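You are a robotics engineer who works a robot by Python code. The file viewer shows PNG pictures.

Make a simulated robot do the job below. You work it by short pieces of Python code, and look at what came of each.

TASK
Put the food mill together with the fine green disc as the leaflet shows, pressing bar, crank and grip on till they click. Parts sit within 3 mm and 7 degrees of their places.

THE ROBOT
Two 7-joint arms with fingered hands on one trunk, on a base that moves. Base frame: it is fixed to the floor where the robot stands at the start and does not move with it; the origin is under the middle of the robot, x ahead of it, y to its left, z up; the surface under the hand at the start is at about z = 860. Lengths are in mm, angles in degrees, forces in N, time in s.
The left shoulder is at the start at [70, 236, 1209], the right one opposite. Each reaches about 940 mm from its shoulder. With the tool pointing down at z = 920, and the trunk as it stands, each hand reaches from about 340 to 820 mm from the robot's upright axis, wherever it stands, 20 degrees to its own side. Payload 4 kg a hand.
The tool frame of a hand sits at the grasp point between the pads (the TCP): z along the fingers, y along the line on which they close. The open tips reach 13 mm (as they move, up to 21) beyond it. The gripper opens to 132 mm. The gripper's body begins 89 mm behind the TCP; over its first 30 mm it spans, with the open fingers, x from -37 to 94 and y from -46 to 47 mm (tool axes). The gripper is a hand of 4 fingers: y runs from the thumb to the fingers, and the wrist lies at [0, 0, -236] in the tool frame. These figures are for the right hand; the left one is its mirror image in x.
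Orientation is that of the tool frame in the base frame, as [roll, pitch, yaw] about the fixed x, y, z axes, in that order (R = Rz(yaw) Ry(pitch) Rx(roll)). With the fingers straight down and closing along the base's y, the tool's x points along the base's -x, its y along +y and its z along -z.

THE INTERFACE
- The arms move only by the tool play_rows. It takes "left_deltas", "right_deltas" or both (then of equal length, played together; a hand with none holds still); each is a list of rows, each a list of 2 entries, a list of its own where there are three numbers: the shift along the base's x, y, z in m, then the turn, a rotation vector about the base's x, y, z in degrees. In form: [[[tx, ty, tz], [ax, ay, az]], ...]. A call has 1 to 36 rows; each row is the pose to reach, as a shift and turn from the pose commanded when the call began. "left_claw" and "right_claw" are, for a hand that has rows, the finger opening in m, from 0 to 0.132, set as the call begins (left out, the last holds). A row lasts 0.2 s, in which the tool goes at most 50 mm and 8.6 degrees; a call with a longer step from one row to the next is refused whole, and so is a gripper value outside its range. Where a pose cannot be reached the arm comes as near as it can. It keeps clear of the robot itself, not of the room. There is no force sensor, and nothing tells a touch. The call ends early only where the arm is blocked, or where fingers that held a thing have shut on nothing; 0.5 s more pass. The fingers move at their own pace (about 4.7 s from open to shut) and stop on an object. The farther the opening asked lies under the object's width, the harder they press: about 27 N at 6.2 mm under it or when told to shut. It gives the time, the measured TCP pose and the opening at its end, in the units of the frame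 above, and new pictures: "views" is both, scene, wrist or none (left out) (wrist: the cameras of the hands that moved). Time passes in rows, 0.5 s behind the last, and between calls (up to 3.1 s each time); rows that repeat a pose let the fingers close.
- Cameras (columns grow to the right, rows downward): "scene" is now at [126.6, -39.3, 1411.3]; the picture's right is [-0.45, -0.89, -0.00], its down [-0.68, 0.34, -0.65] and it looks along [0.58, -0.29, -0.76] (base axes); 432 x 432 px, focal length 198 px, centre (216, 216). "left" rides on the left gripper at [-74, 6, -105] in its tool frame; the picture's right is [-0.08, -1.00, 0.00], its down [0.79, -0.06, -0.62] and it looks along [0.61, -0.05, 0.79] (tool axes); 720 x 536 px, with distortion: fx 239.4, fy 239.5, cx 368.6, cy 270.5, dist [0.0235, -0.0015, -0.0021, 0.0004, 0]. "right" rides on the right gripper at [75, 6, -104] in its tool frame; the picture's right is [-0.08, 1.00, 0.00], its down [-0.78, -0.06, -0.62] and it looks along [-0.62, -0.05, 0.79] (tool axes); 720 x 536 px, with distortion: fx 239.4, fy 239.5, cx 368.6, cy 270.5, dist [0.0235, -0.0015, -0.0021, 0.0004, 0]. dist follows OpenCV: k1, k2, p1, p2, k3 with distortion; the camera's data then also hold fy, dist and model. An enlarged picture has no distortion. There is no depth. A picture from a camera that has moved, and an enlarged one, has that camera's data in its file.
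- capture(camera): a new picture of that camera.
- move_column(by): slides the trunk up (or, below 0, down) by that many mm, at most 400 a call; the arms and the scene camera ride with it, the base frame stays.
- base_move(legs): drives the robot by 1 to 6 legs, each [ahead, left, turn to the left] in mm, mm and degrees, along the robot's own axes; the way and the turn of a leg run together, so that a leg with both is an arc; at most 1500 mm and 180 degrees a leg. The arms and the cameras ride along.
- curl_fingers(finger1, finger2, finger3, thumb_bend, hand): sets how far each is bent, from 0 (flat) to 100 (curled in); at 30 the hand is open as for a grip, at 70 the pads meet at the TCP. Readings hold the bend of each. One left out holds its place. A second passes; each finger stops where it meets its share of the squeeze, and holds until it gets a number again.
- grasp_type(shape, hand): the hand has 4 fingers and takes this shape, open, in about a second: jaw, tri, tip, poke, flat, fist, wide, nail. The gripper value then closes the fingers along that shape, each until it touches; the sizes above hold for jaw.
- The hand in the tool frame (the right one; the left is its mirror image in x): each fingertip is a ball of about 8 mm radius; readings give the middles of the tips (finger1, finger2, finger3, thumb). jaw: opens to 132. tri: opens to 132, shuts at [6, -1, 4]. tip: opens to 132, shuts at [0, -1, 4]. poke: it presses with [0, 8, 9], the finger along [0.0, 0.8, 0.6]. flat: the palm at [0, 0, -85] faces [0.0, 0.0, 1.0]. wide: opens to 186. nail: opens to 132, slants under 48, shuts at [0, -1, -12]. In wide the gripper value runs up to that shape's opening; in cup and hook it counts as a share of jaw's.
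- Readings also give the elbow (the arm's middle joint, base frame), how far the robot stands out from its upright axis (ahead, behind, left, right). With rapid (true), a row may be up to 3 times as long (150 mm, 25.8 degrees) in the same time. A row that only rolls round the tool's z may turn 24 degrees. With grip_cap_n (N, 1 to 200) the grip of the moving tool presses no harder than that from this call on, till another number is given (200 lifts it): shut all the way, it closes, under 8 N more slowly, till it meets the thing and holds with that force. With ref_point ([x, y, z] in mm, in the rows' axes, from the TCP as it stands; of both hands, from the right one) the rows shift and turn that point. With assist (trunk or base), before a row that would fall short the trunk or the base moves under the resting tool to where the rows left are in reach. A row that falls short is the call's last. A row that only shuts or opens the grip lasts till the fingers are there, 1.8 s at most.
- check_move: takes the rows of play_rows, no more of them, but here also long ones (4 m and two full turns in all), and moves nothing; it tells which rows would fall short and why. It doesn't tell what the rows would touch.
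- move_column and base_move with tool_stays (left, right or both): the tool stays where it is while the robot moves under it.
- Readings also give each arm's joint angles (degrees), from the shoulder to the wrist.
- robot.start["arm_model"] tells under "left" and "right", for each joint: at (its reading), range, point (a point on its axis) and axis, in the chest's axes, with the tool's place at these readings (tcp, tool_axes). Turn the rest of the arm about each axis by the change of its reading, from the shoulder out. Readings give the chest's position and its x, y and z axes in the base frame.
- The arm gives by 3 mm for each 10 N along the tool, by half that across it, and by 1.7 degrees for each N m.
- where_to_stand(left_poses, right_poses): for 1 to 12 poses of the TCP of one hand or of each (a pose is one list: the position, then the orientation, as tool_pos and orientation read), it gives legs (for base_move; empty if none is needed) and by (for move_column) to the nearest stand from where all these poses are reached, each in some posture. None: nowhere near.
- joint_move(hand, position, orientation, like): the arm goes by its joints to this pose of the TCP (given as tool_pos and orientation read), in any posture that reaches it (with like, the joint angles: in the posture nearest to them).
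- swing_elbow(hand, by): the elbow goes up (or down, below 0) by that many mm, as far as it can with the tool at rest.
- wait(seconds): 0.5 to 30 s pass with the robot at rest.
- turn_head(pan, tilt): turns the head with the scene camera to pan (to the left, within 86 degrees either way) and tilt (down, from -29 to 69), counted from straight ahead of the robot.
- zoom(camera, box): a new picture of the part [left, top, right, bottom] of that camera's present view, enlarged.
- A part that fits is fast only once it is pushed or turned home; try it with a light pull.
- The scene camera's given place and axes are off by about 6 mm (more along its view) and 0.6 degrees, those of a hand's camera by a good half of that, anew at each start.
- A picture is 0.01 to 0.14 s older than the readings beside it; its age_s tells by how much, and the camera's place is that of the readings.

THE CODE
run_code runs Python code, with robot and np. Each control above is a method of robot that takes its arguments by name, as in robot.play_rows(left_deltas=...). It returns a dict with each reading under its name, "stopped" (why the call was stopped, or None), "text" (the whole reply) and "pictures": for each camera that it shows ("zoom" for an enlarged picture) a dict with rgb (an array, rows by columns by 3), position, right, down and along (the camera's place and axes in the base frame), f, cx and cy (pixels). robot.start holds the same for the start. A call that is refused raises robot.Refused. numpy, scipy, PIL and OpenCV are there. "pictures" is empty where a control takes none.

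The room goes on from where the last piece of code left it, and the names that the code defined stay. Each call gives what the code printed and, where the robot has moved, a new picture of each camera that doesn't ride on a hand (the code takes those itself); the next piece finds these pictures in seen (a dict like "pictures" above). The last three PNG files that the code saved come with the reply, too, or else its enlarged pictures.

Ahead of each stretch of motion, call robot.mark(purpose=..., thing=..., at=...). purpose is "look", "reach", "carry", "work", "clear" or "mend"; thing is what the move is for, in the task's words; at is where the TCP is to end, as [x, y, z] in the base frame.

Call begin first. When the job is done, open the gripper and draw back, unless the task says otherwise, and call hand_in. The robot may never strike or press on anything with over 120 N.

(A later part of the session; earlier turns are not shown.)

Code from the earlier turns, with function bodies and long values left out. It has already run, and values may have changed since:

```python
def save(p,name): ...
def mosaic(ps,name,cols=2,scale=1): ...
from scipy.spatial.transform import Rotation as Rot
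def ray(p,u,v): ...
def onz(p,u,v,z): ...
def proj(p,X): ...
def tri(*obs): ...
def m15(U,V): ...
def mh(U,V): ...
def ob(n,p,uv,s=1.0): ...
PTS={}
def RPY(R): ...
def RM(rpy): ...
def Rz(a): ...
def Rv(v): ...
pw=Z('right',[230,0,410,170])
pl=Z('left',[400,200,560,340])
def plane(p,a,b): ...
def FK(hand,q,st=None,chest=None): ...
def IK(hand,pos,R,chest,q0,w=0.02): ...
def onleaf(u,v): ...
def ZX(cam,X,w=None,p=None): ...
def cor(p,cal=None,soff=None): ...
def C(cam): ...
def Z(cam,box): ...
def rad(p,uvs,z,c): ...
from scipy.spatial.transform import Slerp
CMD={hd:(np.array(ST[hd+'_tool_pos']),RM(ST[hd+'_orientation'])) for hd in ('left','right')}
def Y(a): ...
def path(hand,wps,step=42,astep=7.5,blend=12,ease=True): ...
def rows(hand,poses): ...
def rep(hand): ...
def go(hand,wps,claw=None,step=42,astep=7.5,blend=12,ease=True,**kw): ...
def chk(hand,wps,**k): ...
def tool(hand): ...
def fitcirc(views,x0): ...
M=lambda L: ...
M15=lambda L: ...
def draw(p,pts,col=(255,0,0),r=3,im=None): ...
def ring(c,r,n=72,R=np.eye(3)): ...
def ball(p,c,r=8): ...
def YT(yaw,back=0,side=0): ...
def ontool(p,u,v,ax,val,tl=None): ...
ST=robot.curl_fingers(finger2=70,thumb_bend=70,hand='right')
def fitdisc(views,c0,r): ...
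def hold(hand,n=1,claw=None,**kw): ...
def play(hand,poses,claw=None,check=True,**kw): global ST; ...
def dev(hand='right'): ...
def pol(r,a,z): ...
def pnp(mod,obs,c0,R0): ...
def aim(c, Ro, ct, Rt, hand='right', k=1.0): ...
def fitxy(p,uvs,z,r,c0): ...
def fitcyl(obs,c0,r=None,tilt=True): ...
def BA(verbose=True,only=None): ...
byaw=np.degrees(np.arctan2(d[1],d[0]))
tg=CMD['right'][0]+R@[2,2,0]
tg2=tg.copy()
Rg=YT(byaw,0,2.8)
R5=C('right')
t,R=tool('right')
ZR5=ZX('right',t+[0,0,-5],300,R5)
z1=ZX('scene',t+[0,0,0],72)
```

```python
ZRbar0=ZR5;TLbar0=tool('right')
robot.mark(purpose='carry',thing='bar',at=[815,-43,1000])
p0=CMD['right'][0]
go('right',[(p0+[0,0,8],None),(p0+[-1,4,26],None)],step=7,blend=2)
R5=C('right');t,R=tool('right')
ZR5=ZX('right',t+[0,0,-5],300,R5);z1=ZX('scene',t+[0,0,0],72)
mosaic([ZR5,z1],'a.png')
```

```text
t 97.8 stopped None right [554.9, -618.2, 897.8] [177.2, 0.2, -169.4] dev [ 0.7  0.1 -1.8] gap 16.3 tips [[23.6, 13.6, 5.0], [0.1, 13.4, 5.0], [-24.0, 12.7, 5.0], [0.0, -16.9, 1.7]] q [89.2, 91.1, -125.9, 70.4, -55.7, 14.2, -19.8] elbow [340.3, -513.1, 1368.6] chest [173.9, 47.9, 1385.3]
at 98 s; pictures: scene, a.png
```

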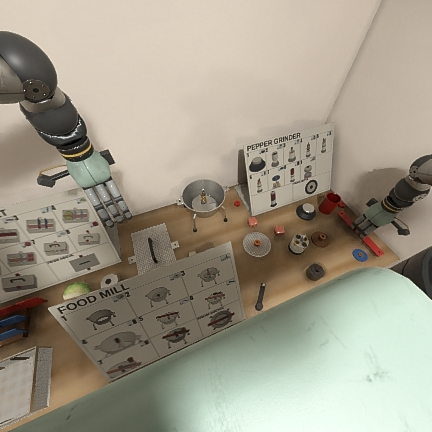

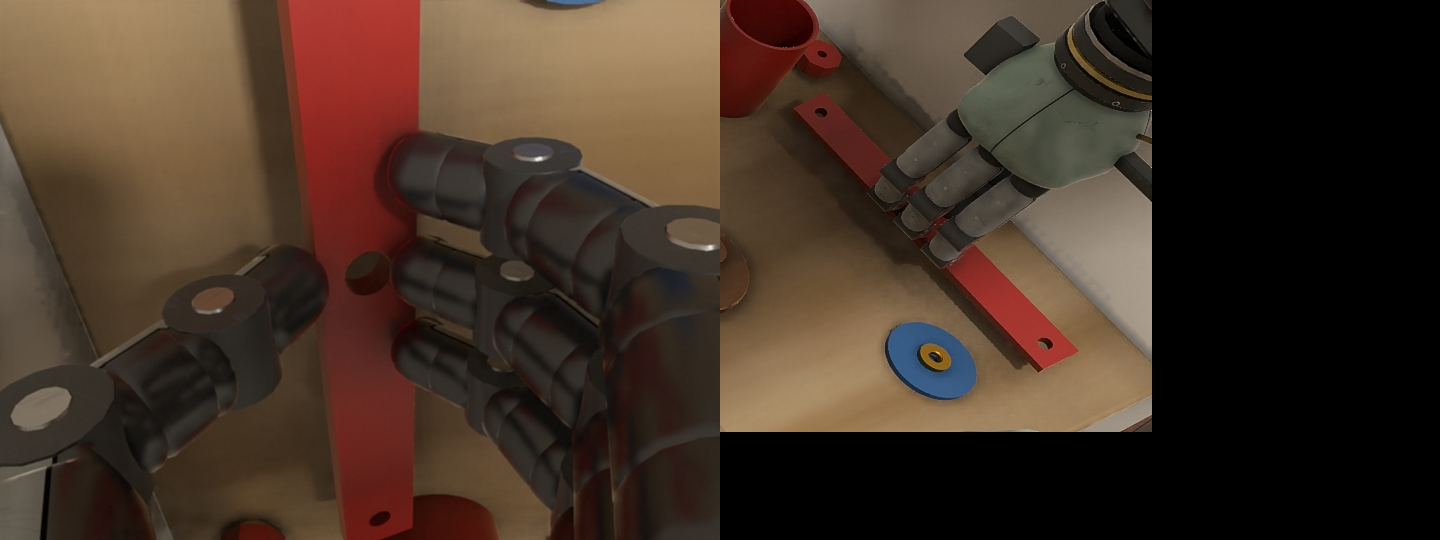

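```python
e1=onz(cor(pw),131,490,862.5);e2=onz(cor(pw),719,334,862.5);e3=onz(cor(pl),0,104,862.5)
dd=e3-e1;TY=np.degrees(np.arctan2(-dd[0],dd[1]));RT=Rz(TY);print(TY,e1@RT,e2@RT,e3@RT,'tcp',t@RT,'blue',PTS['blue']@RT)
h0=onz(cor(z1),1045-720,343,889);h2=tri((cor(z1),821-720,112),(cor(ZR5),380,519));h1=onz(cor(ZR5),367,273,h2[0][2]);print(h2,R.T@(h1-t),h1@RT)
AE=(e1@RT)[0]
pa=RT@[AE+16,(t@RT)[1]-1,0]-dev()*[1,1,0]
W=[(CMD['right'][0]+RT@[-20,-1,-9],None),(pa+[0,0,888],YT(9,0,3)),(pa+[0,0,879],None)]
chk('right',W+[(pa+RT@[-47,0,870],None)],step=18,blend=3);print(W[-1])
```

```text
7.772188004200782 [ 324.1 -767.6  862.5] [ 321.7 -484.2  862.5] [ 324.1 -103.5  862.5] tcp [ 466.2 -687.6  897.8] blue [ 393.2 -637.8  869. ]
(array([ 651. , -602. ,  892.1]), array([0.2, 0.2])) [-2.1  0.9  5.8] [ 468.2 -686.3  892.1]
every row is in reach
right fingertips at the last pose, as now bent (base frame): [[359.0, -632.0, 866.0], [382.0, -629.0, 866.0], [404.0, -626.0, 866.0], [386.0, -659.0, 867.0]]
(array([ 429.4, -636.3,  879. ]), None)
at 98 s; pictures: scene
```

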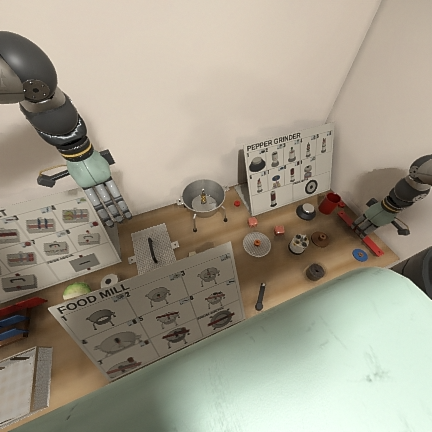

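```python
W[-1]=(pa+[0,0,877.3],None)
robot.mark(purpose='mend',thing='bar',at=W[-1][0].tolist())
go('right',W,step=18,blend=3)
R5=C('right');t,R=tool('right')
ZR5=ZX('right',t+[0,0,-5],300,R5);z1=ZX('scene',t+[0,0,0],72)
mosaic([ZR5,z1],'a.png')
```

```text
t 100.1 stopped None right [430.9, -635.9, 879.4] [177.2, -0.1, -170.9] dev [1.5 0.4 2.1] gap 16.1 tips [[23.6, 13.6, 5.0], [-0.3, 13.3, 3.4], [-23.6, 12.1, 5.1], [0.4, -18.0, 3.0]] q [83.0, 105.8, -126.1, 79.3, -49.0, 11.7, -24.8] elbow [251.6, -520.2, 1373.7] chest [174.1, 48.5, 1384.5]
at 100 s; pictures: scene, a.png
```

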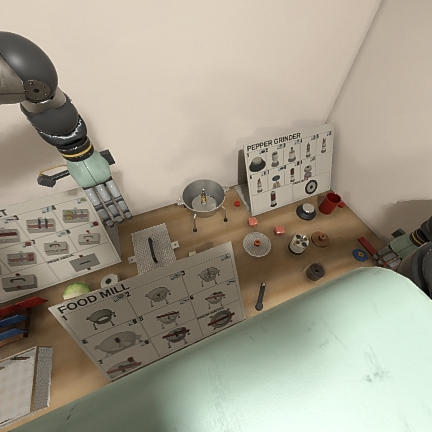

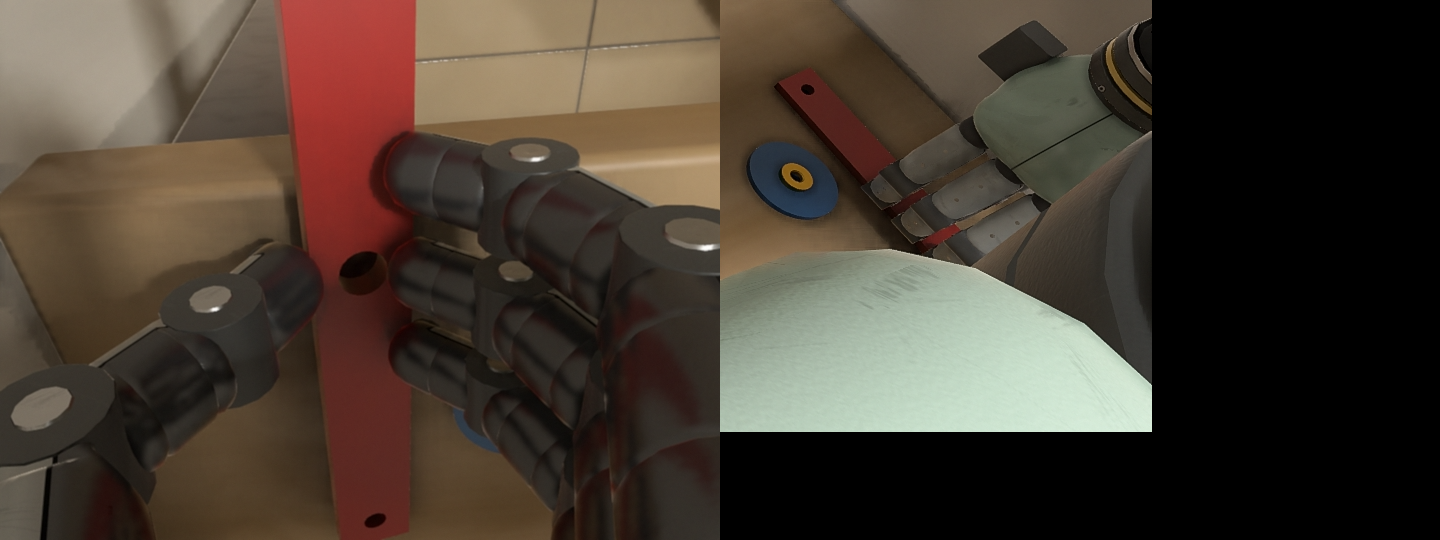

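```python
ee=[onz(cor(ZR5),*uv,862.3)@RT for uv in ((100,192),(280,181),(650,160),(650,168))];print(ee)
hc=onz(cor(ZR5),363,272,873.5)@RT;print(hc)
assert hc[0]-max(e[0] for e in ee)>11
hold('right',1,claw=33)
R5=C('right');t,R=tool('right')
ZR5=ZX('right',t+[0,0,-5],300,R5)
mosaic([ZR5,R5],'a.png')
```

```text
[array([ 323.6, -744.8,  862.3]), array([ 324.2, -704.8,  862.3]), array([ 325.9, -621.4,  862.3]), array([ 327.8, -620.9,  862.3])]
[ 342.6 -687.9  873.5]
t 101.5 stopped None right [431.7, -635.5, 877.6] [177.2, -0.1, -170.8] dev [2.3 0.8 0.3] gap 34.0 tips [[22.8, 24.9, 4.4], [-0.7, 23.5, 4.7], [-23.0, 25.6, 5.3], [0.1, -26.4, 3.3]] q [83.1, 105.6, -126.4, 79.3, -48.8, 11.7, -24.7] elbow [251.7, -520.1, 1374.3] chest [174.5, 48.5, 1384.6]
at 102 s; pictures: scene, a.png
```

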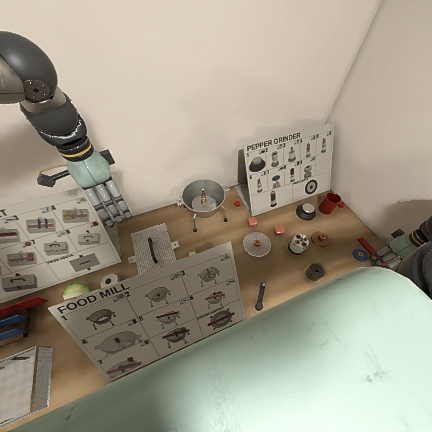

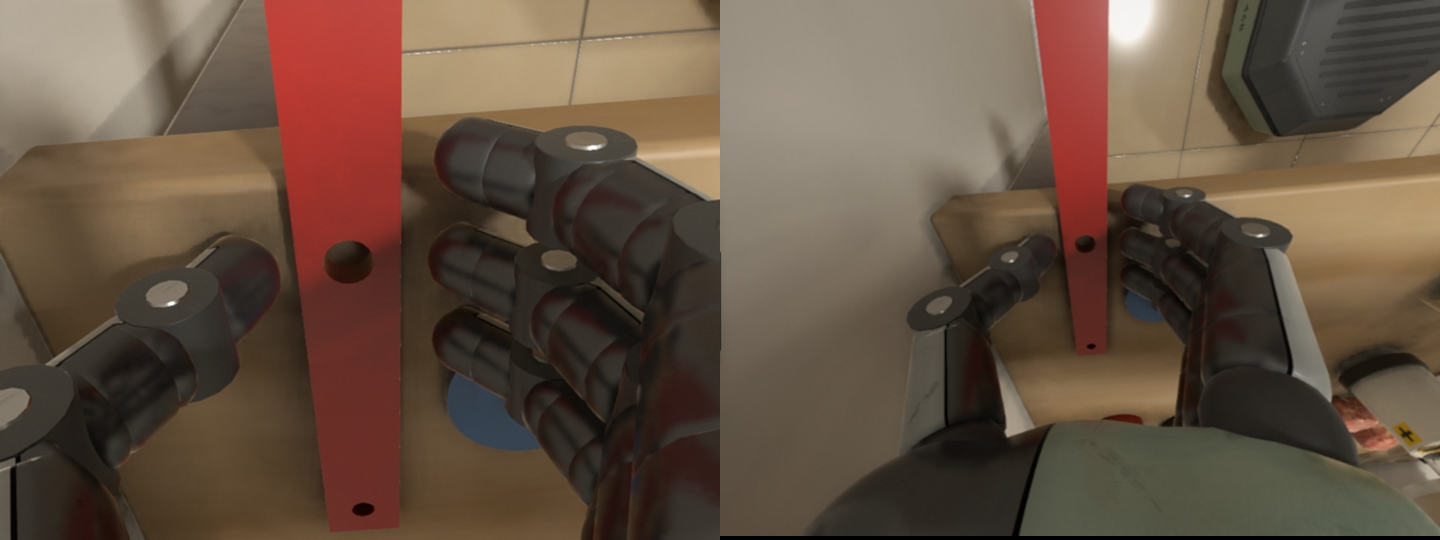

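```python
h1=onz(cor(ZR5),348,262,869.7);h2=onz(cor(ZR5),363.5,509,869.7);d=h2-h1;byaw=np.degrees(np.arctan2(d[1],d[0]));print(h1@RT,byaw,np.linalg.norm(d))
Rg=YT(byaw,0,4);s=(h1@RT)[0]-291.5
tg=h1-s*Rz(byaw)[:,0]+Rz(byaw)[:,1]*.8;tg[2]=870.0;print(s,tg)
tc=tg-dev()*[.8,.6,1]-[0,0,.3]
robot.mark(purpose='mend',thing='bar',at=tg.tolist())
go('right',[(tc+[0,0,8.5],Rg),(tc,Rg)],step=12,blend=1)
R5=C('right');t,R=tool('right');print(t-tg);print(np.array(ST['right_fingertips'])@R.T+t)
ZR5=ZX('right',t+[0,0,-5],300,R5)
mosaic([ZR5,R5],'a.png')
```

```text
[ 341.6 -690.5  869.7] 7.130918121911981 95.61508519449261
50.102962847267804 [ 382.  -643.4  870. ]
t 103.4 stopped None right [381.0, -641.7, 871.2] [175.8, -0.4, -172.6] dev [0.8 2.2 1.8] gap 33.2 tips [[22.8, 24.9, 4.4], [-0.7, 23.5, 4.7], [-23.0, 25.6, 5.3], [1.1, -25.9, 2.6]] q [81.0, 109.2, -129.2, 79.1, -45.2, 14.5, -26.1] elbow [229.1, -518.9, 1377.8] chest [174.2, 48.4, 1384.6]
[-1.   1.7  1.2]
[[ 355.1 -619.7  868.8]
 [ 378.6 -618.   868.2]
 [ 400.4 -613.   867.6]
 [ 383.2 -667.3  866.7]]
at 103 s; pictures: scene, a.png
```

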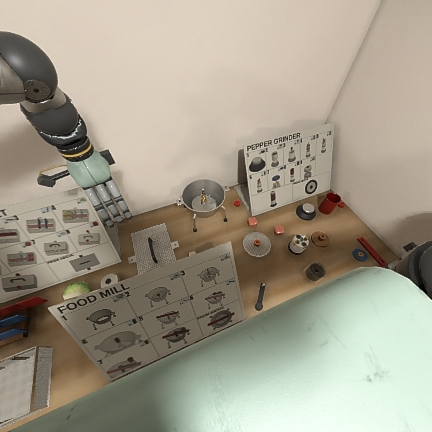

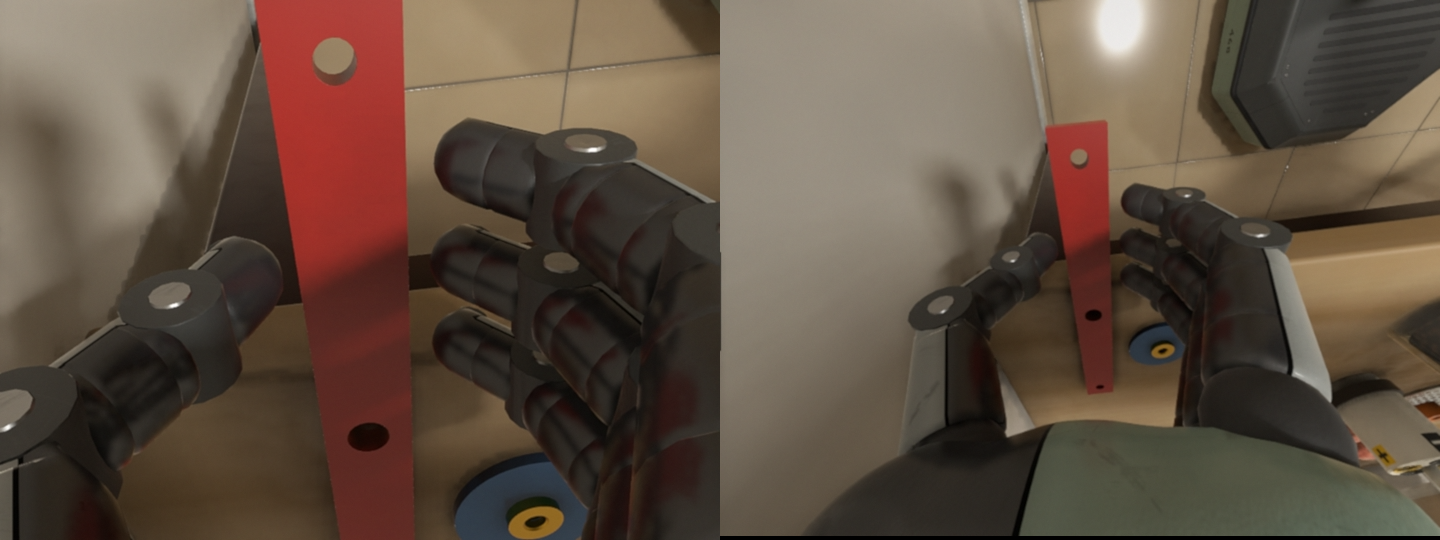

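```python
print(onz(cor(ZR5),335,61,869.7)@RT,onz(cor(ZR5),368,437,869.7)@RT,tri((cor(ZR5),368,437),(cor(ZRbar0),0,0))[0] if 0 else '')
ZRbar1=ZR5;Rbar1=R5;TLbar1=tool('right')
play('right',[(tc+[0,-1,-1.7],YT(byaw,0,3.3))]*7,claw=0,grip_cap_n=7.9)
R5=C('right');t,R=tool('right');print(np.array(ST['right_fingertips'])@R.T+t)
ZR5=ZX('right',t+R@[-10,0,5],400,R5)
mosaic([ZR5,R5],'a.png')
```

```text
[ 246.1 -688.5  869.7] [ 342.6 -690.   869.7] 
t 104.9 stopped None right [382.1, -645.2, 867.6] [176.4, 0.0, -173.1] dev [ 1.9 -0.3 -0.1] gap 20.3 tips [[23.6, 17.4, 4.5], [-0.6, 18.8, 5.5], [-23.4, 18.2, 4.8], [1.1, -20.4, 3.8]] q [81.4, 109.1, -129.9, 79.1, -44.3, 14.1, -25.4] elbow [229.6, -516.0, 1374.9] chest [174.3, 48.4, 1384.6]
[[ 356.6 -630.5  864.2]
 [ 380.4 -626.2  863.3]
 [ 403.1 -624.1  864. ]
 [ 383.4 -665.3  862.5]]
at 105 s; pictures: scene, a.png
```

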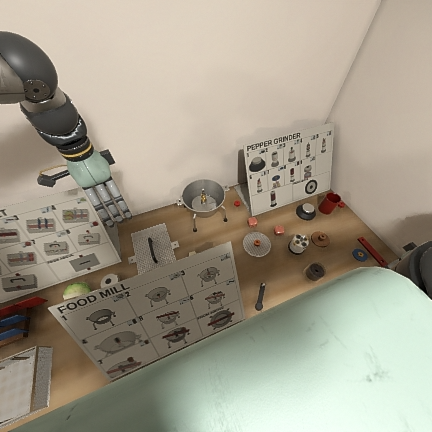

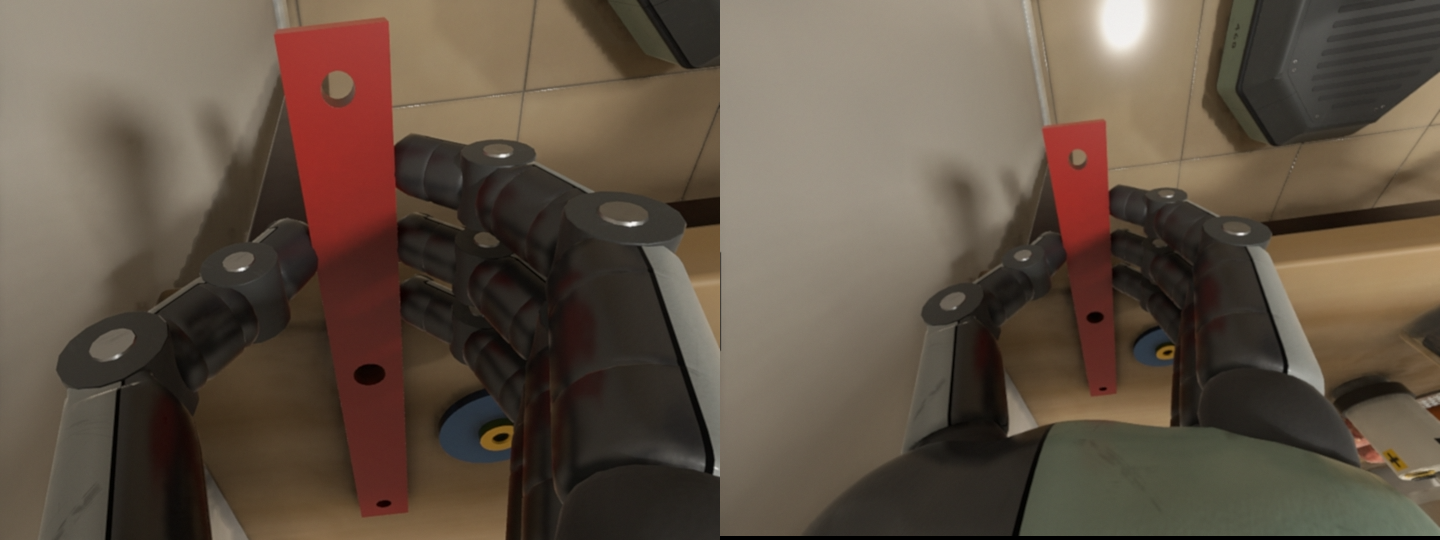

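```python
BMOD=dict(n=np.array([-96.,0,0]),c=np.zeros(3),f=np.array([96.,0,0]),nl=np.array([-108,-11.2,0]),nr=np.array([-108,11.2,0]),fl=np.array([108,-11.2,0]),fr=np.array([108,11.2,0]))
zn=ZX('right',t+R@[48,0,-2],120,R5);zf=ZX('right',t+R@[-95,0,-2],140,R5)
mosaic([zn,zf],'a.png')
o=[('n',ZR5,(338,89),1),('c',ZR5,(369.5,374.5),1),('f',ZR5,(384,503.5),1),('nl',ZR5,(277,35),1),('nr',ZR5,(388,25),1),('fl',ZR5,(361,517),1),('fr',ZR5,(407.5,513),1)]
c,Rb,e=pnp(BMOD,o,[430,-637,870],Rz(7));print(c,RPY(Rb),e)
print((np.array(ST['right_fingertips'])@R.T+t-c)@Rb)
for uv in ((338,89),(369.5,374.5),(384,503.5),(277,35),(388,25)): print(onz(cor(ZR5),*uv,869.7)@RT)
```

```text
[ 433.7 -639.2  869.6] [ 1.4 -0.1  7.4] [0.3 0.2 0.3 0.3 0.6 0.9 0.6]
[[-75.4  18.4  -5.8]
 [-51.2  19.6  -6.7]
 [-28.4  18.8  -6.1]
 [-53.2 -19.6  -6.5]]
[ 246.9 -691.5  869.7]
[ 342.9 -691.9  869.7]
[ 439.2 -692.3  869.7]
[ 235.2 -702.7  869.7]
[ 235.8 -679.7  869.7]
at 105 s; pictures: a.png
```

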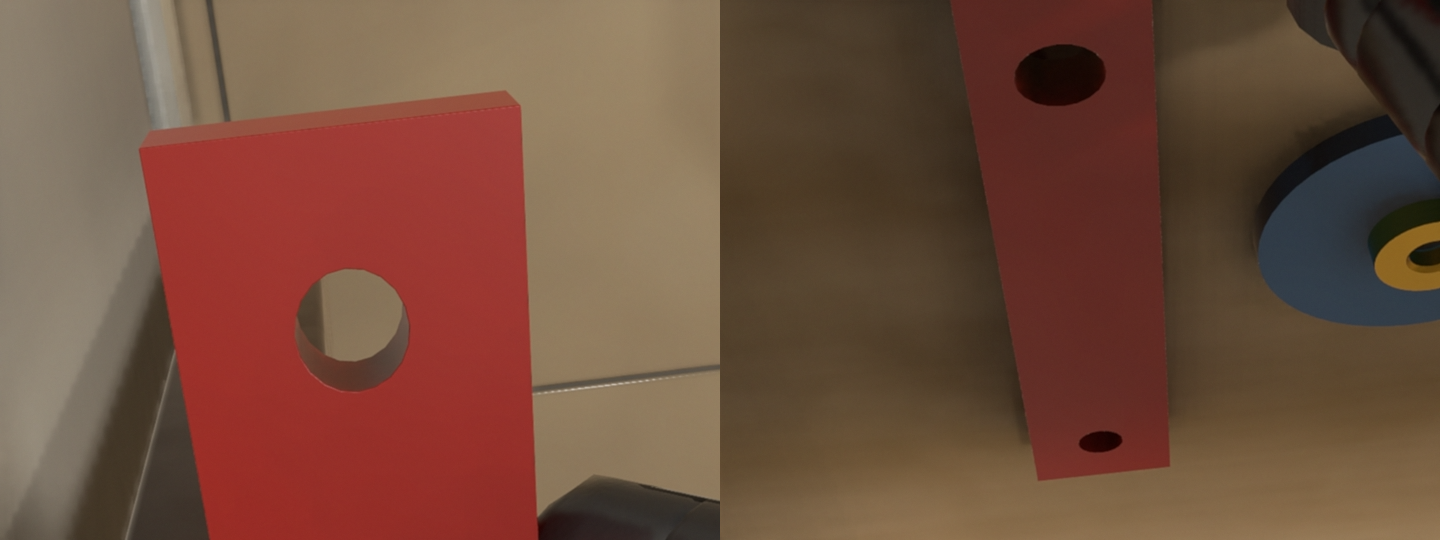

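```python
T_=onz(cor(zn),520,105,869.7);o_,d=ray(cor(zn),506,91);s=(T_-o_)[:2]@d[:2]/(d[:2]@d[:2]);print('bottom',o_+s*d)
robot.mark(purpose='carry',thing='bar',at=[825,-95,996])
p0=CMD['right'][0]
go('right',[(p0+[0,0,20],None),(p0+RT@[25,2,34],None)],step=9,blend=2)
R5=C('right');t,R=tool('right')
ZR5=ZX('right',t+R@[-10,0,5],400,R5);z1=ZX('scene',t+[80,0,0],72)
mosaic([ZR5,z1],'a.png')
```

```text
bottom [ 324.9 -641.5  862.2]
t 107.0 stopped None right [405.9, -639.8, 901.8] [176.4, -0.1, -173.1] dev [ 1.2 -0.3  0.1] gap 20.3 tips [[23.6, 17.4, 4.5], [-0.6, 18.8, 5.5], [-23.4, 18.2, 4.8], [1.1, -20.4, 3.8]] q [78.6, 110.8, -119.0, 82.4, -52.5, 12.0, -25.4] elbow [219.9, -519.0, 1386.8] chest [173.6, 48.9, 1382.2]
at 107 s; pictures: scene, a.png
```

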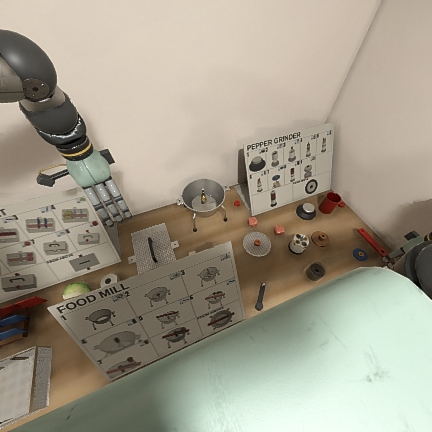

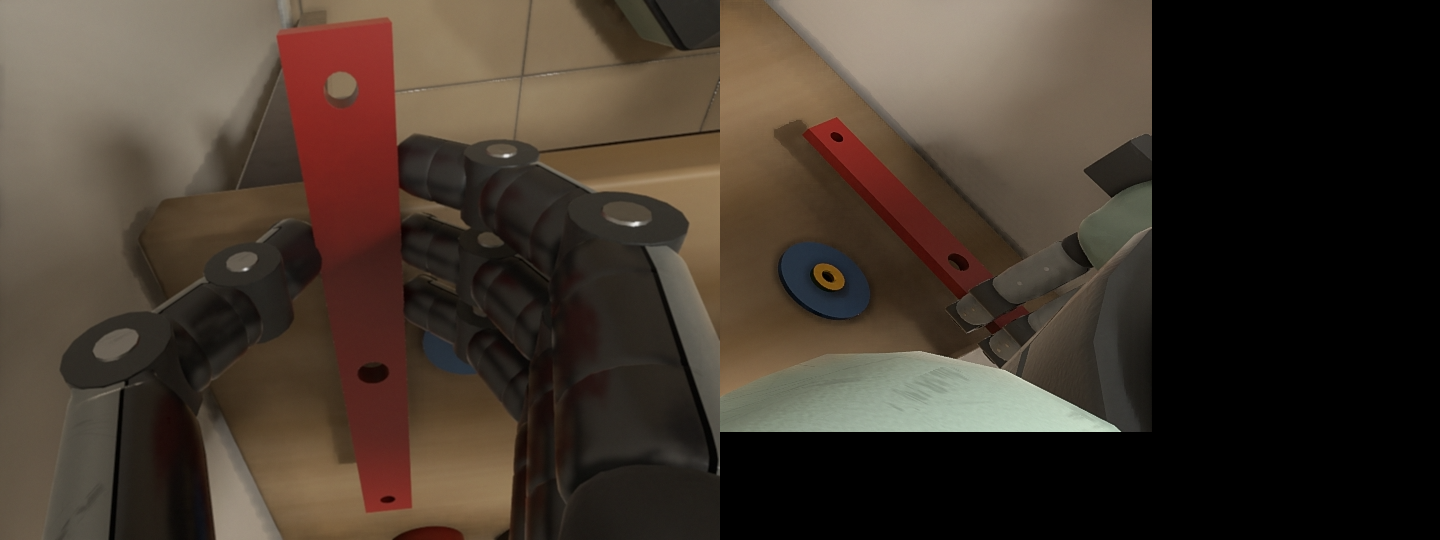

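```python
BMOD.update(nl=np.array([-107.5,-11.4,0]),nr=np.array([-107.5,11.4,0]),fl=np.array([107.5,-11.4,0]),fr=np.array([107.5,11.4,0]))
o=[('n',ZR5,(341,89.5),1),('c',ZR5,(373.5,372),1),('f',ZR5,(388,499),1),('nl',ZR5,(279.5,36),1),('nr',ZR5,(391.5,25),1),('fl',ZR5,(365.5,512),1),('fr',ZR5,(412,508.5),1)]
c,Rb,e=pnp(BMOD,o,[455,-633,900],Rz(7));print(c,RPY(Rb),e)
d=PTS['pinL']-PTS['pinR'];PY=np.degrees(np.arctan2(d[1],d[0]));BC=(PTS['pinL']+PTS['pinR'])[:2]/2;print(PY,BC)
p_,R_=aim(c,Rb,[BC[0],BC[1],1030],Rz(PY),k=.7);print(p_,RPY(R_))
sl=Slerp([0,1],Rot.from_matrix([CMD['right'][1],R_]));S=lambda f:sl(f).as_matrix()
go('right',[((480,-585,960),S(.1)),((620,-440,995),S(.48)),((740,-230,1044),S(.86)),(p_+[-6,-8,15],R_),(p_,R_)],step=32,blend=12)
R5=C('right');t,R=tool('right')
ZR5=ZX('right',t+R@[-10,0,5],400,R5);ZS5=ZX('scene',(818,-43,1005),66);ZL5=ZX('left',(812,0,1010),110);zf=ZX('right',(812,0,1012),140,R5)
mosaic([ZR5,ZL5,ZS5,zf],'a.png')
```

```text
[ 457.2 -632.5  903.4] [2.1 0.6 7.6] [0.2 0.2 0.2 0.2 0.3 0.7 0.5]
97.52889229934695 [817.9 -42.7]
[ 824.4  -93.8 1027.9] [178.8   0.6 -82.9]
t 113.0 stopped None right [825.2, -94.3, 1027.8] [178.7, 0.7, -82.9] dev [ 0.8 -0.5 -0.1] gap 20.3 tips [[23.0, 16.9, 4.5], [-0.6, 18.8, 5.5], [-23.4, 18.2, 4.8], [1.1, -20.4, 3.8]] q [99.0, 27.8, -115.7, 71.6, -72.2, 15.4, -44.8] elbow [606.5, -263.6, 1419.4] chest [177.2, 51.2, 1383.3]
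at 113 s; pictures: scene, a.png
```

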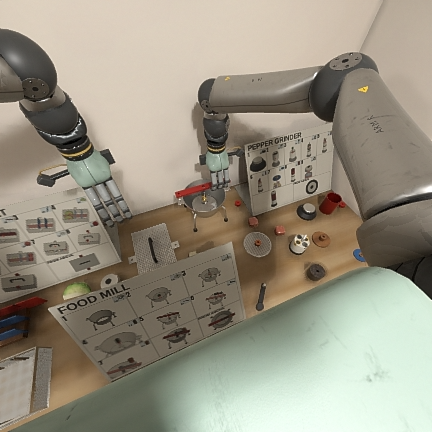

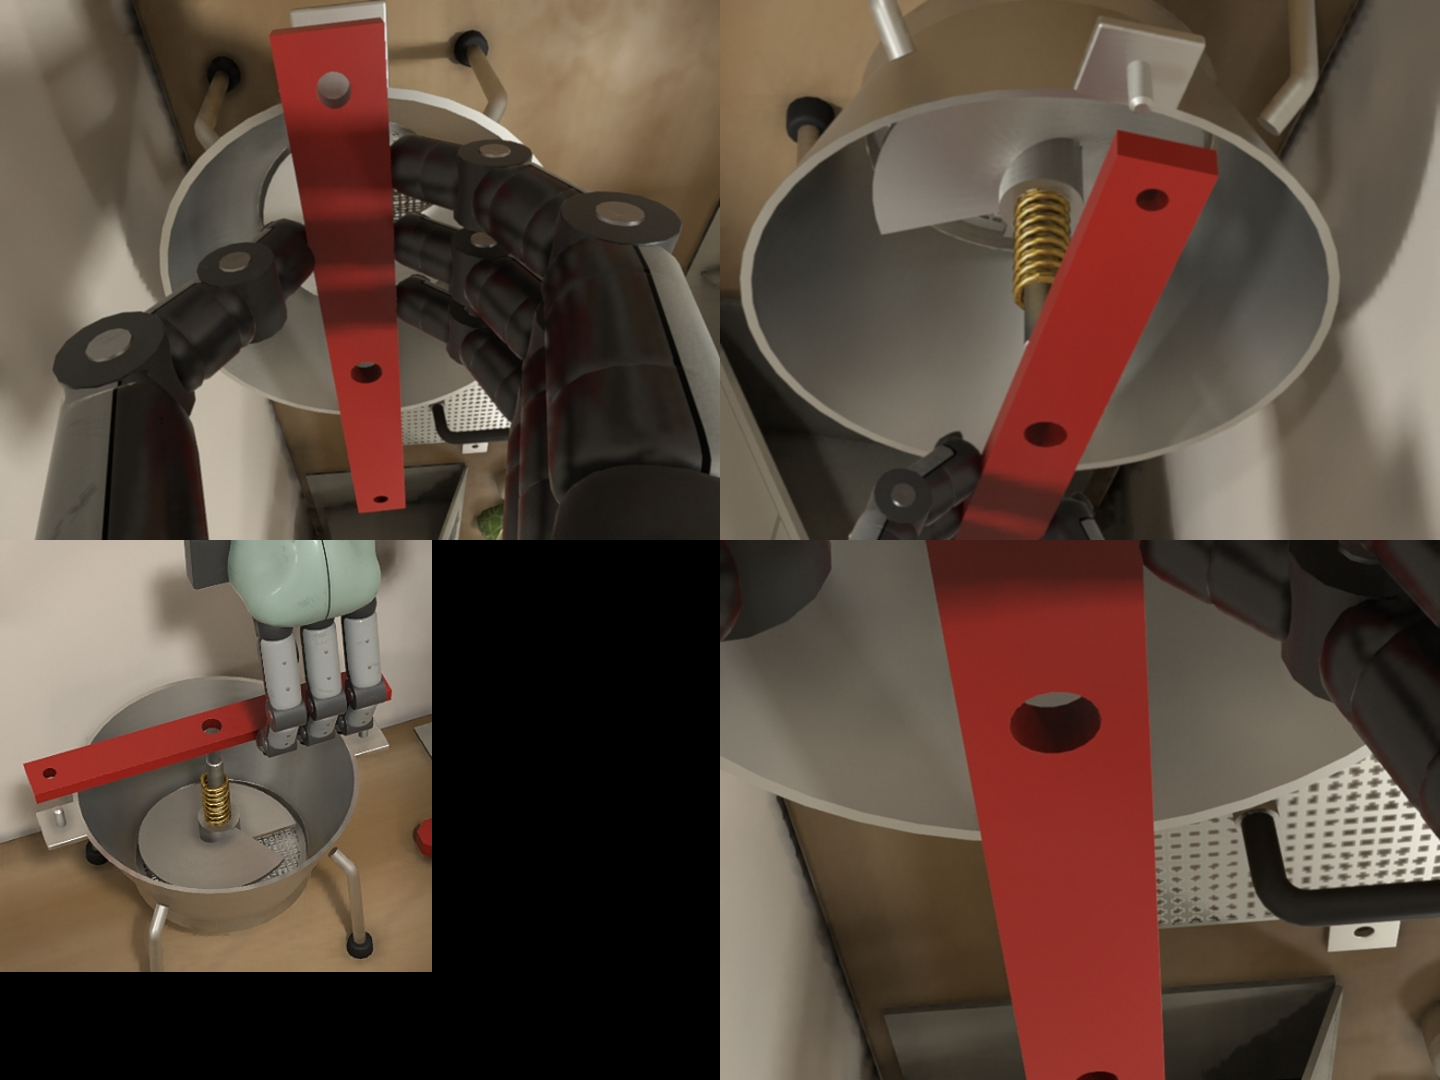

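```python
o=[('n',ZR5,(333.5,90),1),('c',ZR5,(366.5,372.5),1),('f',ZR5,(380.5,499),1),('nl',ZR5,(271,37),1),('nr',ZR5,(383.5,25),1),('fl',ZR5,(358.5,512.5),1),('fr',ZR5,(405,508.5),1)]
oL=[('f',ZL5,mh(1152,200),1),('c',ZL5,mh(1046,434),1),('fr',ZL5,mh(1116,159),1),('fl',ZL5,mh(1218,179),1)]
oS=[('f',ZS5,(49.5,773-540),.6),('c',ZS5,(211.5,726-540),.6)]
for oo in (o,oL+oS,o+oL+oS):
    c,Rb,e=pnp(BMOD,oo,[818,-43,1030],Rz(97));print(c,np.round(RPY(Rb),2).tolist(),e,c+Rb@BMOD['n'],c+Rb@BMOD['f'])
print('pinL',tri((cor(ZL5),*mh(1139,105)),(cor(ZS5),59,810-540)),PTS['pinL'],PTS['pinR'])
print('shaft',fitcyl([(ZL5,M([(1023,335),(1023,310)]),5,1),(ZS5,[(206,222),(222.5,222)],5,.5)],[819,-43,1002],tilt=False))
zn=ZX('right',PTS['pinR'],120,R5);z2=ZX('scene',(818,-43,1010),24);z3=ZX('scene',PTS['pinR'],24)
mosaic([draw(zn,ring(PTS['pinR'],3,16),(0,255,0),1),draw(z2,ring(np.r_[BC,1002],5,16),(0,255,0),1),draw(z3,ring(np.r_[PTS['pinR'][:2],986.3],3,12),(0,255,0),1)],'a.png')
```

```text
[ 820.   -43.4 1030.7] [-0.89, 0.04, 97.79] [0.1 0.2 0.3 0.3 0.3 0.6 0.6] [ 833.  -138.6 1030.7] [ 807.    51.7 1030.6]
[ 820.2  -43.3 1029.7] [-2.12, -0.05, 97.85] [0.2 0.3 0.7 0.8 0.4 0.4] [ 833.3 -138.4 1029.6] [ 807.1   51.8 1029.8]
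[ 820.  -43. 1030.] [-1.35, -0.17, 97.8] [0.1 0.2 0.1 0.4 0.4 0.7 0.7 0.4 0.3 0.6 0.8 0.5 0.4] [ 833.  -138.1 1029.7] [ 806.9   52.1 1030.3]
pinL (array([805.6,  51.5, 998.6]), array([0.2, 0.2])) [805.3  52.7 999.1] [ 830.5 -138.1  999.7]
shaft (array([818.7, -43. ,  -0. ,   0. ]), array([-0. ,  0. , -0.1, -0.1, -0. ,  0. ]))
at 113 s; pictures: a.png
```

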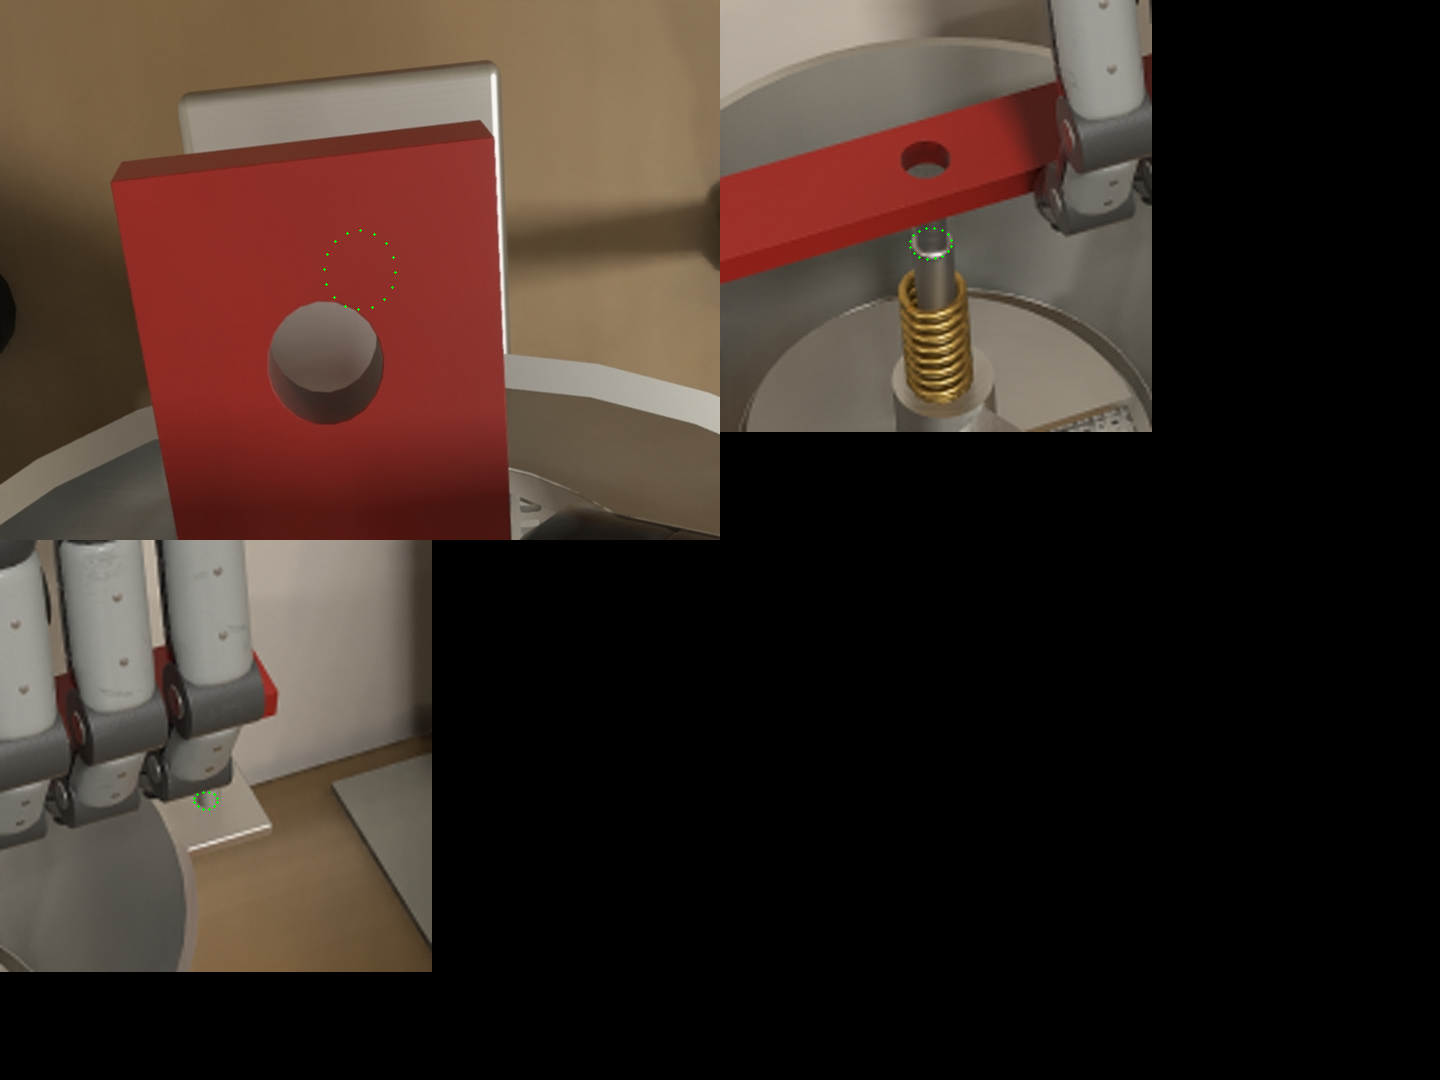

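```python
a=onz(cor(zn),178,101,986.3);b=onz(cor(zn),499,66,986.3);print(a,b,np.linalg.norm(a-b),(a+b)/2+Rz(PY)[:,0]*12)
p_,R_=aim(c,Rb,[818.4,-43.1,1026],Rz(97.6))
go('right',[(p_,R_),(p_+[0,0,-15.5],None)],step=5,astep=3,blend=1)
def look_bar():
    global R5,ZR5,ZS5,ZL5,zn,t,R
    R5=C('right');t,R=tool('right')
    ZR5=ZX('right',t+R@[-10,0,5],400,R5);ZS5=ZX('scene',(818,-43,1000),66);ZL5=ZX('left',(812,10,1000),80);zn=ZX('right',PTS['pinR'],120,R5)
    mosaic([ZR5,ZL5,ZS5,zn],'a.png')
look_bar()
```

```text
[ 846.4 -148.1  986.3] [ 818.8 -151.8  986.3] 27.79720697285734 [ 831.  -138.   986.3]
t 114.7 stopped None right [824.0, -93.7, 1007.4] [177.2, 0.4, -83.0] dev [ 1.4  0.2 -1.2] gap 20.3 tips [[23.0, 16.9, 4.5], [-0.6, 18.8, 5.5], [-23.4, 18.2, 4.8], [1.1, -20.4, 3.8]] q [97.8, 26.0, -118.2, 69.4, -70.6, 17.2, -44.9] elbow [611.1, -252.7, 1410.3] chest [177.3, 51.2, 1383.0]
at 115 s; pictures: scene, a.png
```

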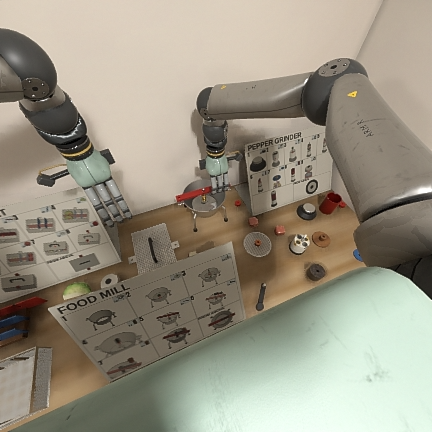

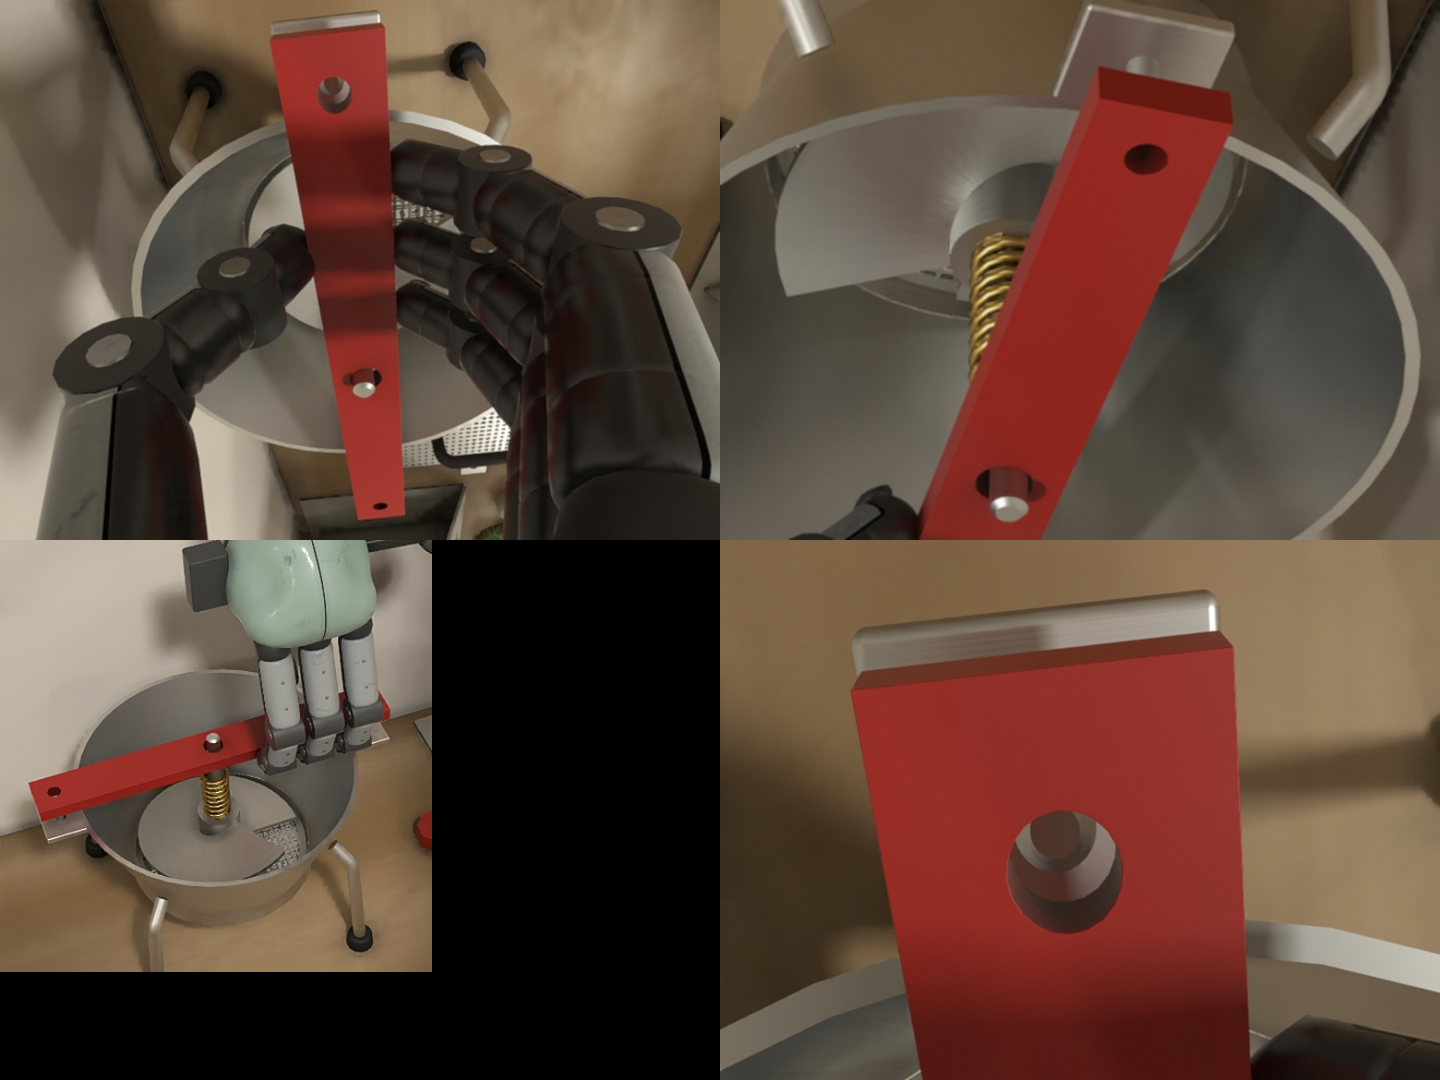

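```python
o=[('n',ZR5,(334.5,95),1),('f',ZR5,(380.5,506),1),('nl',ZR5,(272,41),1),('nr',ZR5,(385,28.5),1),('fl',ZR5,(357.5,519.5),1),('fr',ZR5,(404.5,515.5),1),('f',ZL5,mh(1146,159),1),('fr',ZL5,mh(1098,101),1),('fl',ZL5,mh(1233,126),1),('f',ZS5,(54,792-540),.6)]
c,Rb,e=pnp(BMOD,o,[818,-43,1010],Rz(97));print(c,np.round(RPY(Rb),2).tolist(),e,c+Rb@BMOD['n'],c+Rb@BMOD['f'])
hl=onz(cor(ZL5),*mh(1146,159),(c+Rb@BMOD['f'])[2]);print('left hole',hl,'pinR seen',onz(cor(zn),*mh(1055,832),999.6),'hole',onz(cor(zn),*mh(1065,871),(c+Rb@BMOD['n'])[2]))
assert abs(hl[0]-805.5)<1.2
p0=CMD['right'][0]
go('right',[(p0+[0,0,-9],None)],step=3)
look_bar()
```

```text
[ 818.4  -41.8 1011.8] [0.14, 0.52, 97.77] [0.1 0.5 0.  0.1 1.6 0.5 0.7 1.3 0.1 0.9] [ 831.4 -136.9 1012.7] [ 805.5   53.3 1011. ]
left hole [ 804.7   53.3 1011. ] pinR seen [ 832.1 -136.4  999.6] hole [ 831.6 -137.  1012.7]
t 116.2 stopped None right [823.8, -93.4, 998.8] [177.2, 0.5, -83.0] dev [ 1.2  0.5 -0.8] gap 20.4 tips [[23.0, 16.9, 4.5], [-0.6, 18.8, 5.5], [-23.4, 18.2, 4.8], [1.1, -20.4, 3.8]] q [96.9, 25.9, -118.3, 69.0, -69.8, 16.8, -45.0] elbow [612.2, -254.3, 1407.2] chest [177.3, 51.2, 1383.0]
at 116 s; pictures: scene, a.png
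```

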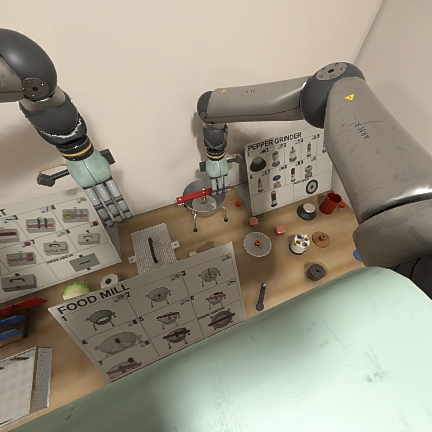

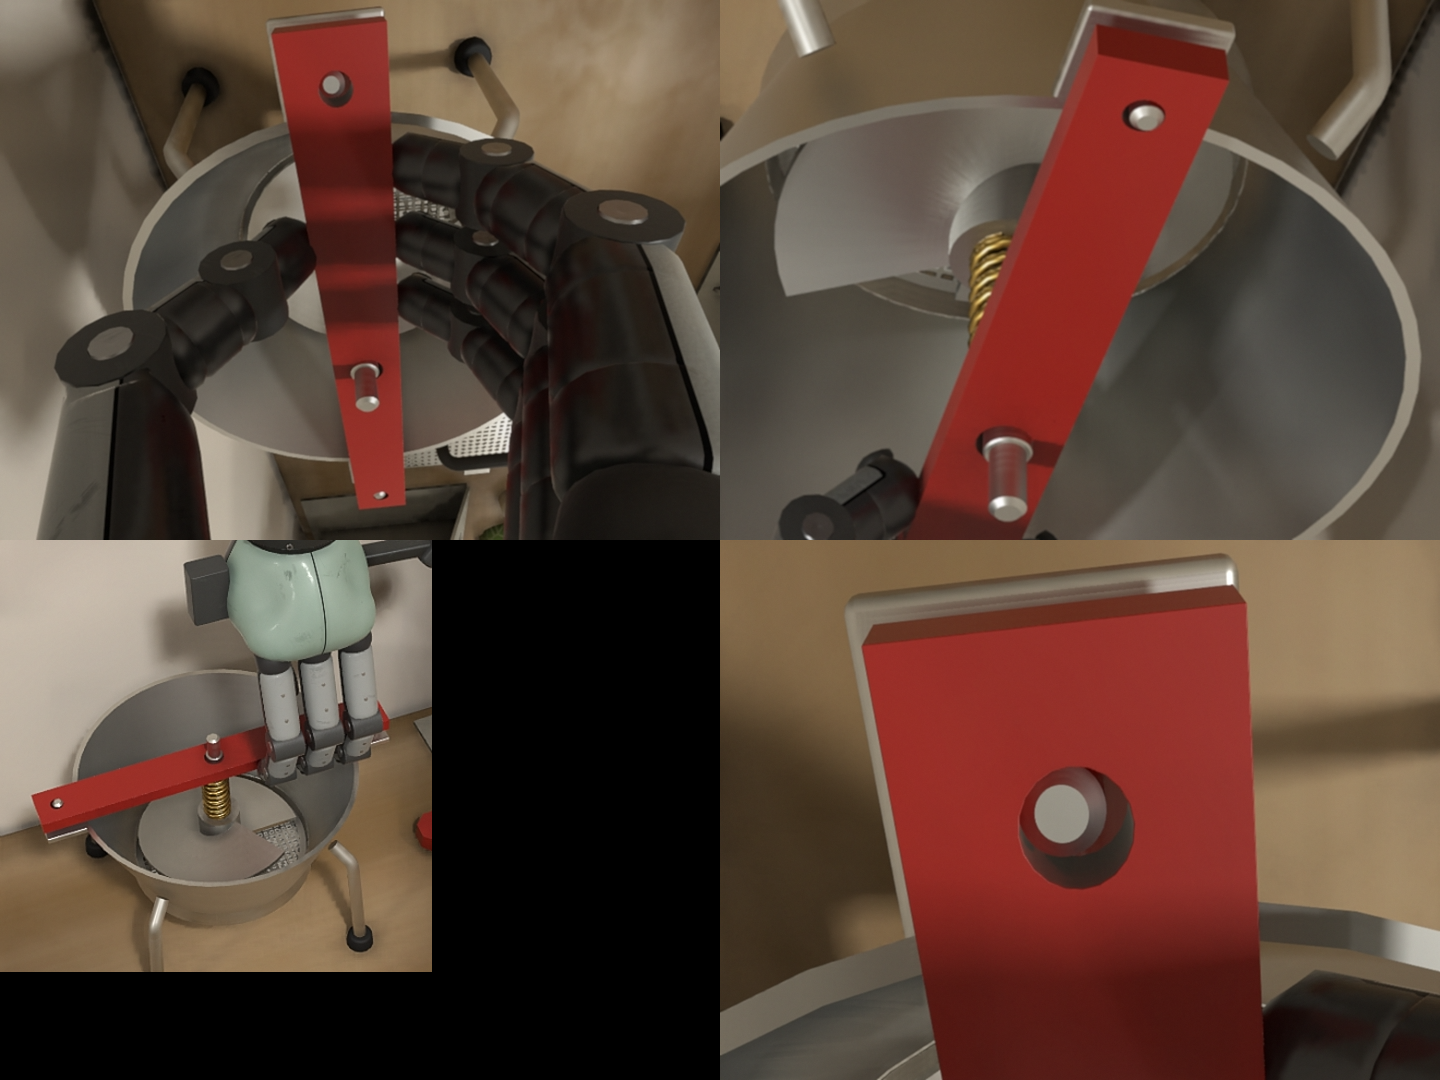

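```python
BC=np.array([818.4,-42.8]);Rp=YT(PY,0,0)
cp=np.r_[BC,1020]+Rp@[0,-6,0]-[1.2,.3,0]
robot.mark(purpose='work',thing='bar',at=[cp[0],cp[1],1002])
p0,R0=CMD['right']
ps=[(p0,R0),(p0+[0,0,1],R0)]+path('right',[(p0+[-1,8,16],None),(cp,Rp)],step=18,blend=4)
play('right',ps,claw=33,grip_cap_n=200)
def look_bar2():
    global R5,ZR5,ZS5,ZL5,z2,z3,t,R
    R5=C('right');t,R=tool('right')
    ZR5=ZX('right',t+R@[0,0,15],300,R5);z2=ZX('scene',np.r_[PTS['pinL'][:2],992],24);z3=ZX('scene',np.r_[PTS['pinR'][:2],992],24);ZL5=ZX('left',(812,10,1000),80)
    mosaic([ZR5,ZL5,z2,z3],'a.png')
look_bar2()
```

```text
t 119.2 stopped None right [823.6, -41.6, 1021.3] [179.7, 0.0, -82.4] dev [0.5 0.7 1.3] gap 31.0 tips [[22.8, 23.6, 4.5], [0.2, 23.9, 6.0], [-22.9, 24.0, 6.5], [-0.3, -26.1, 4.3]] q [98.1, 21.7, -115.6, 70.5, -71.0, 14.5, -40.0] elbow [615.8, -229.3, 1418.8] chest [177.1, 51.6, 1383.0]
at 119 s; pictures: scene, a.png
```

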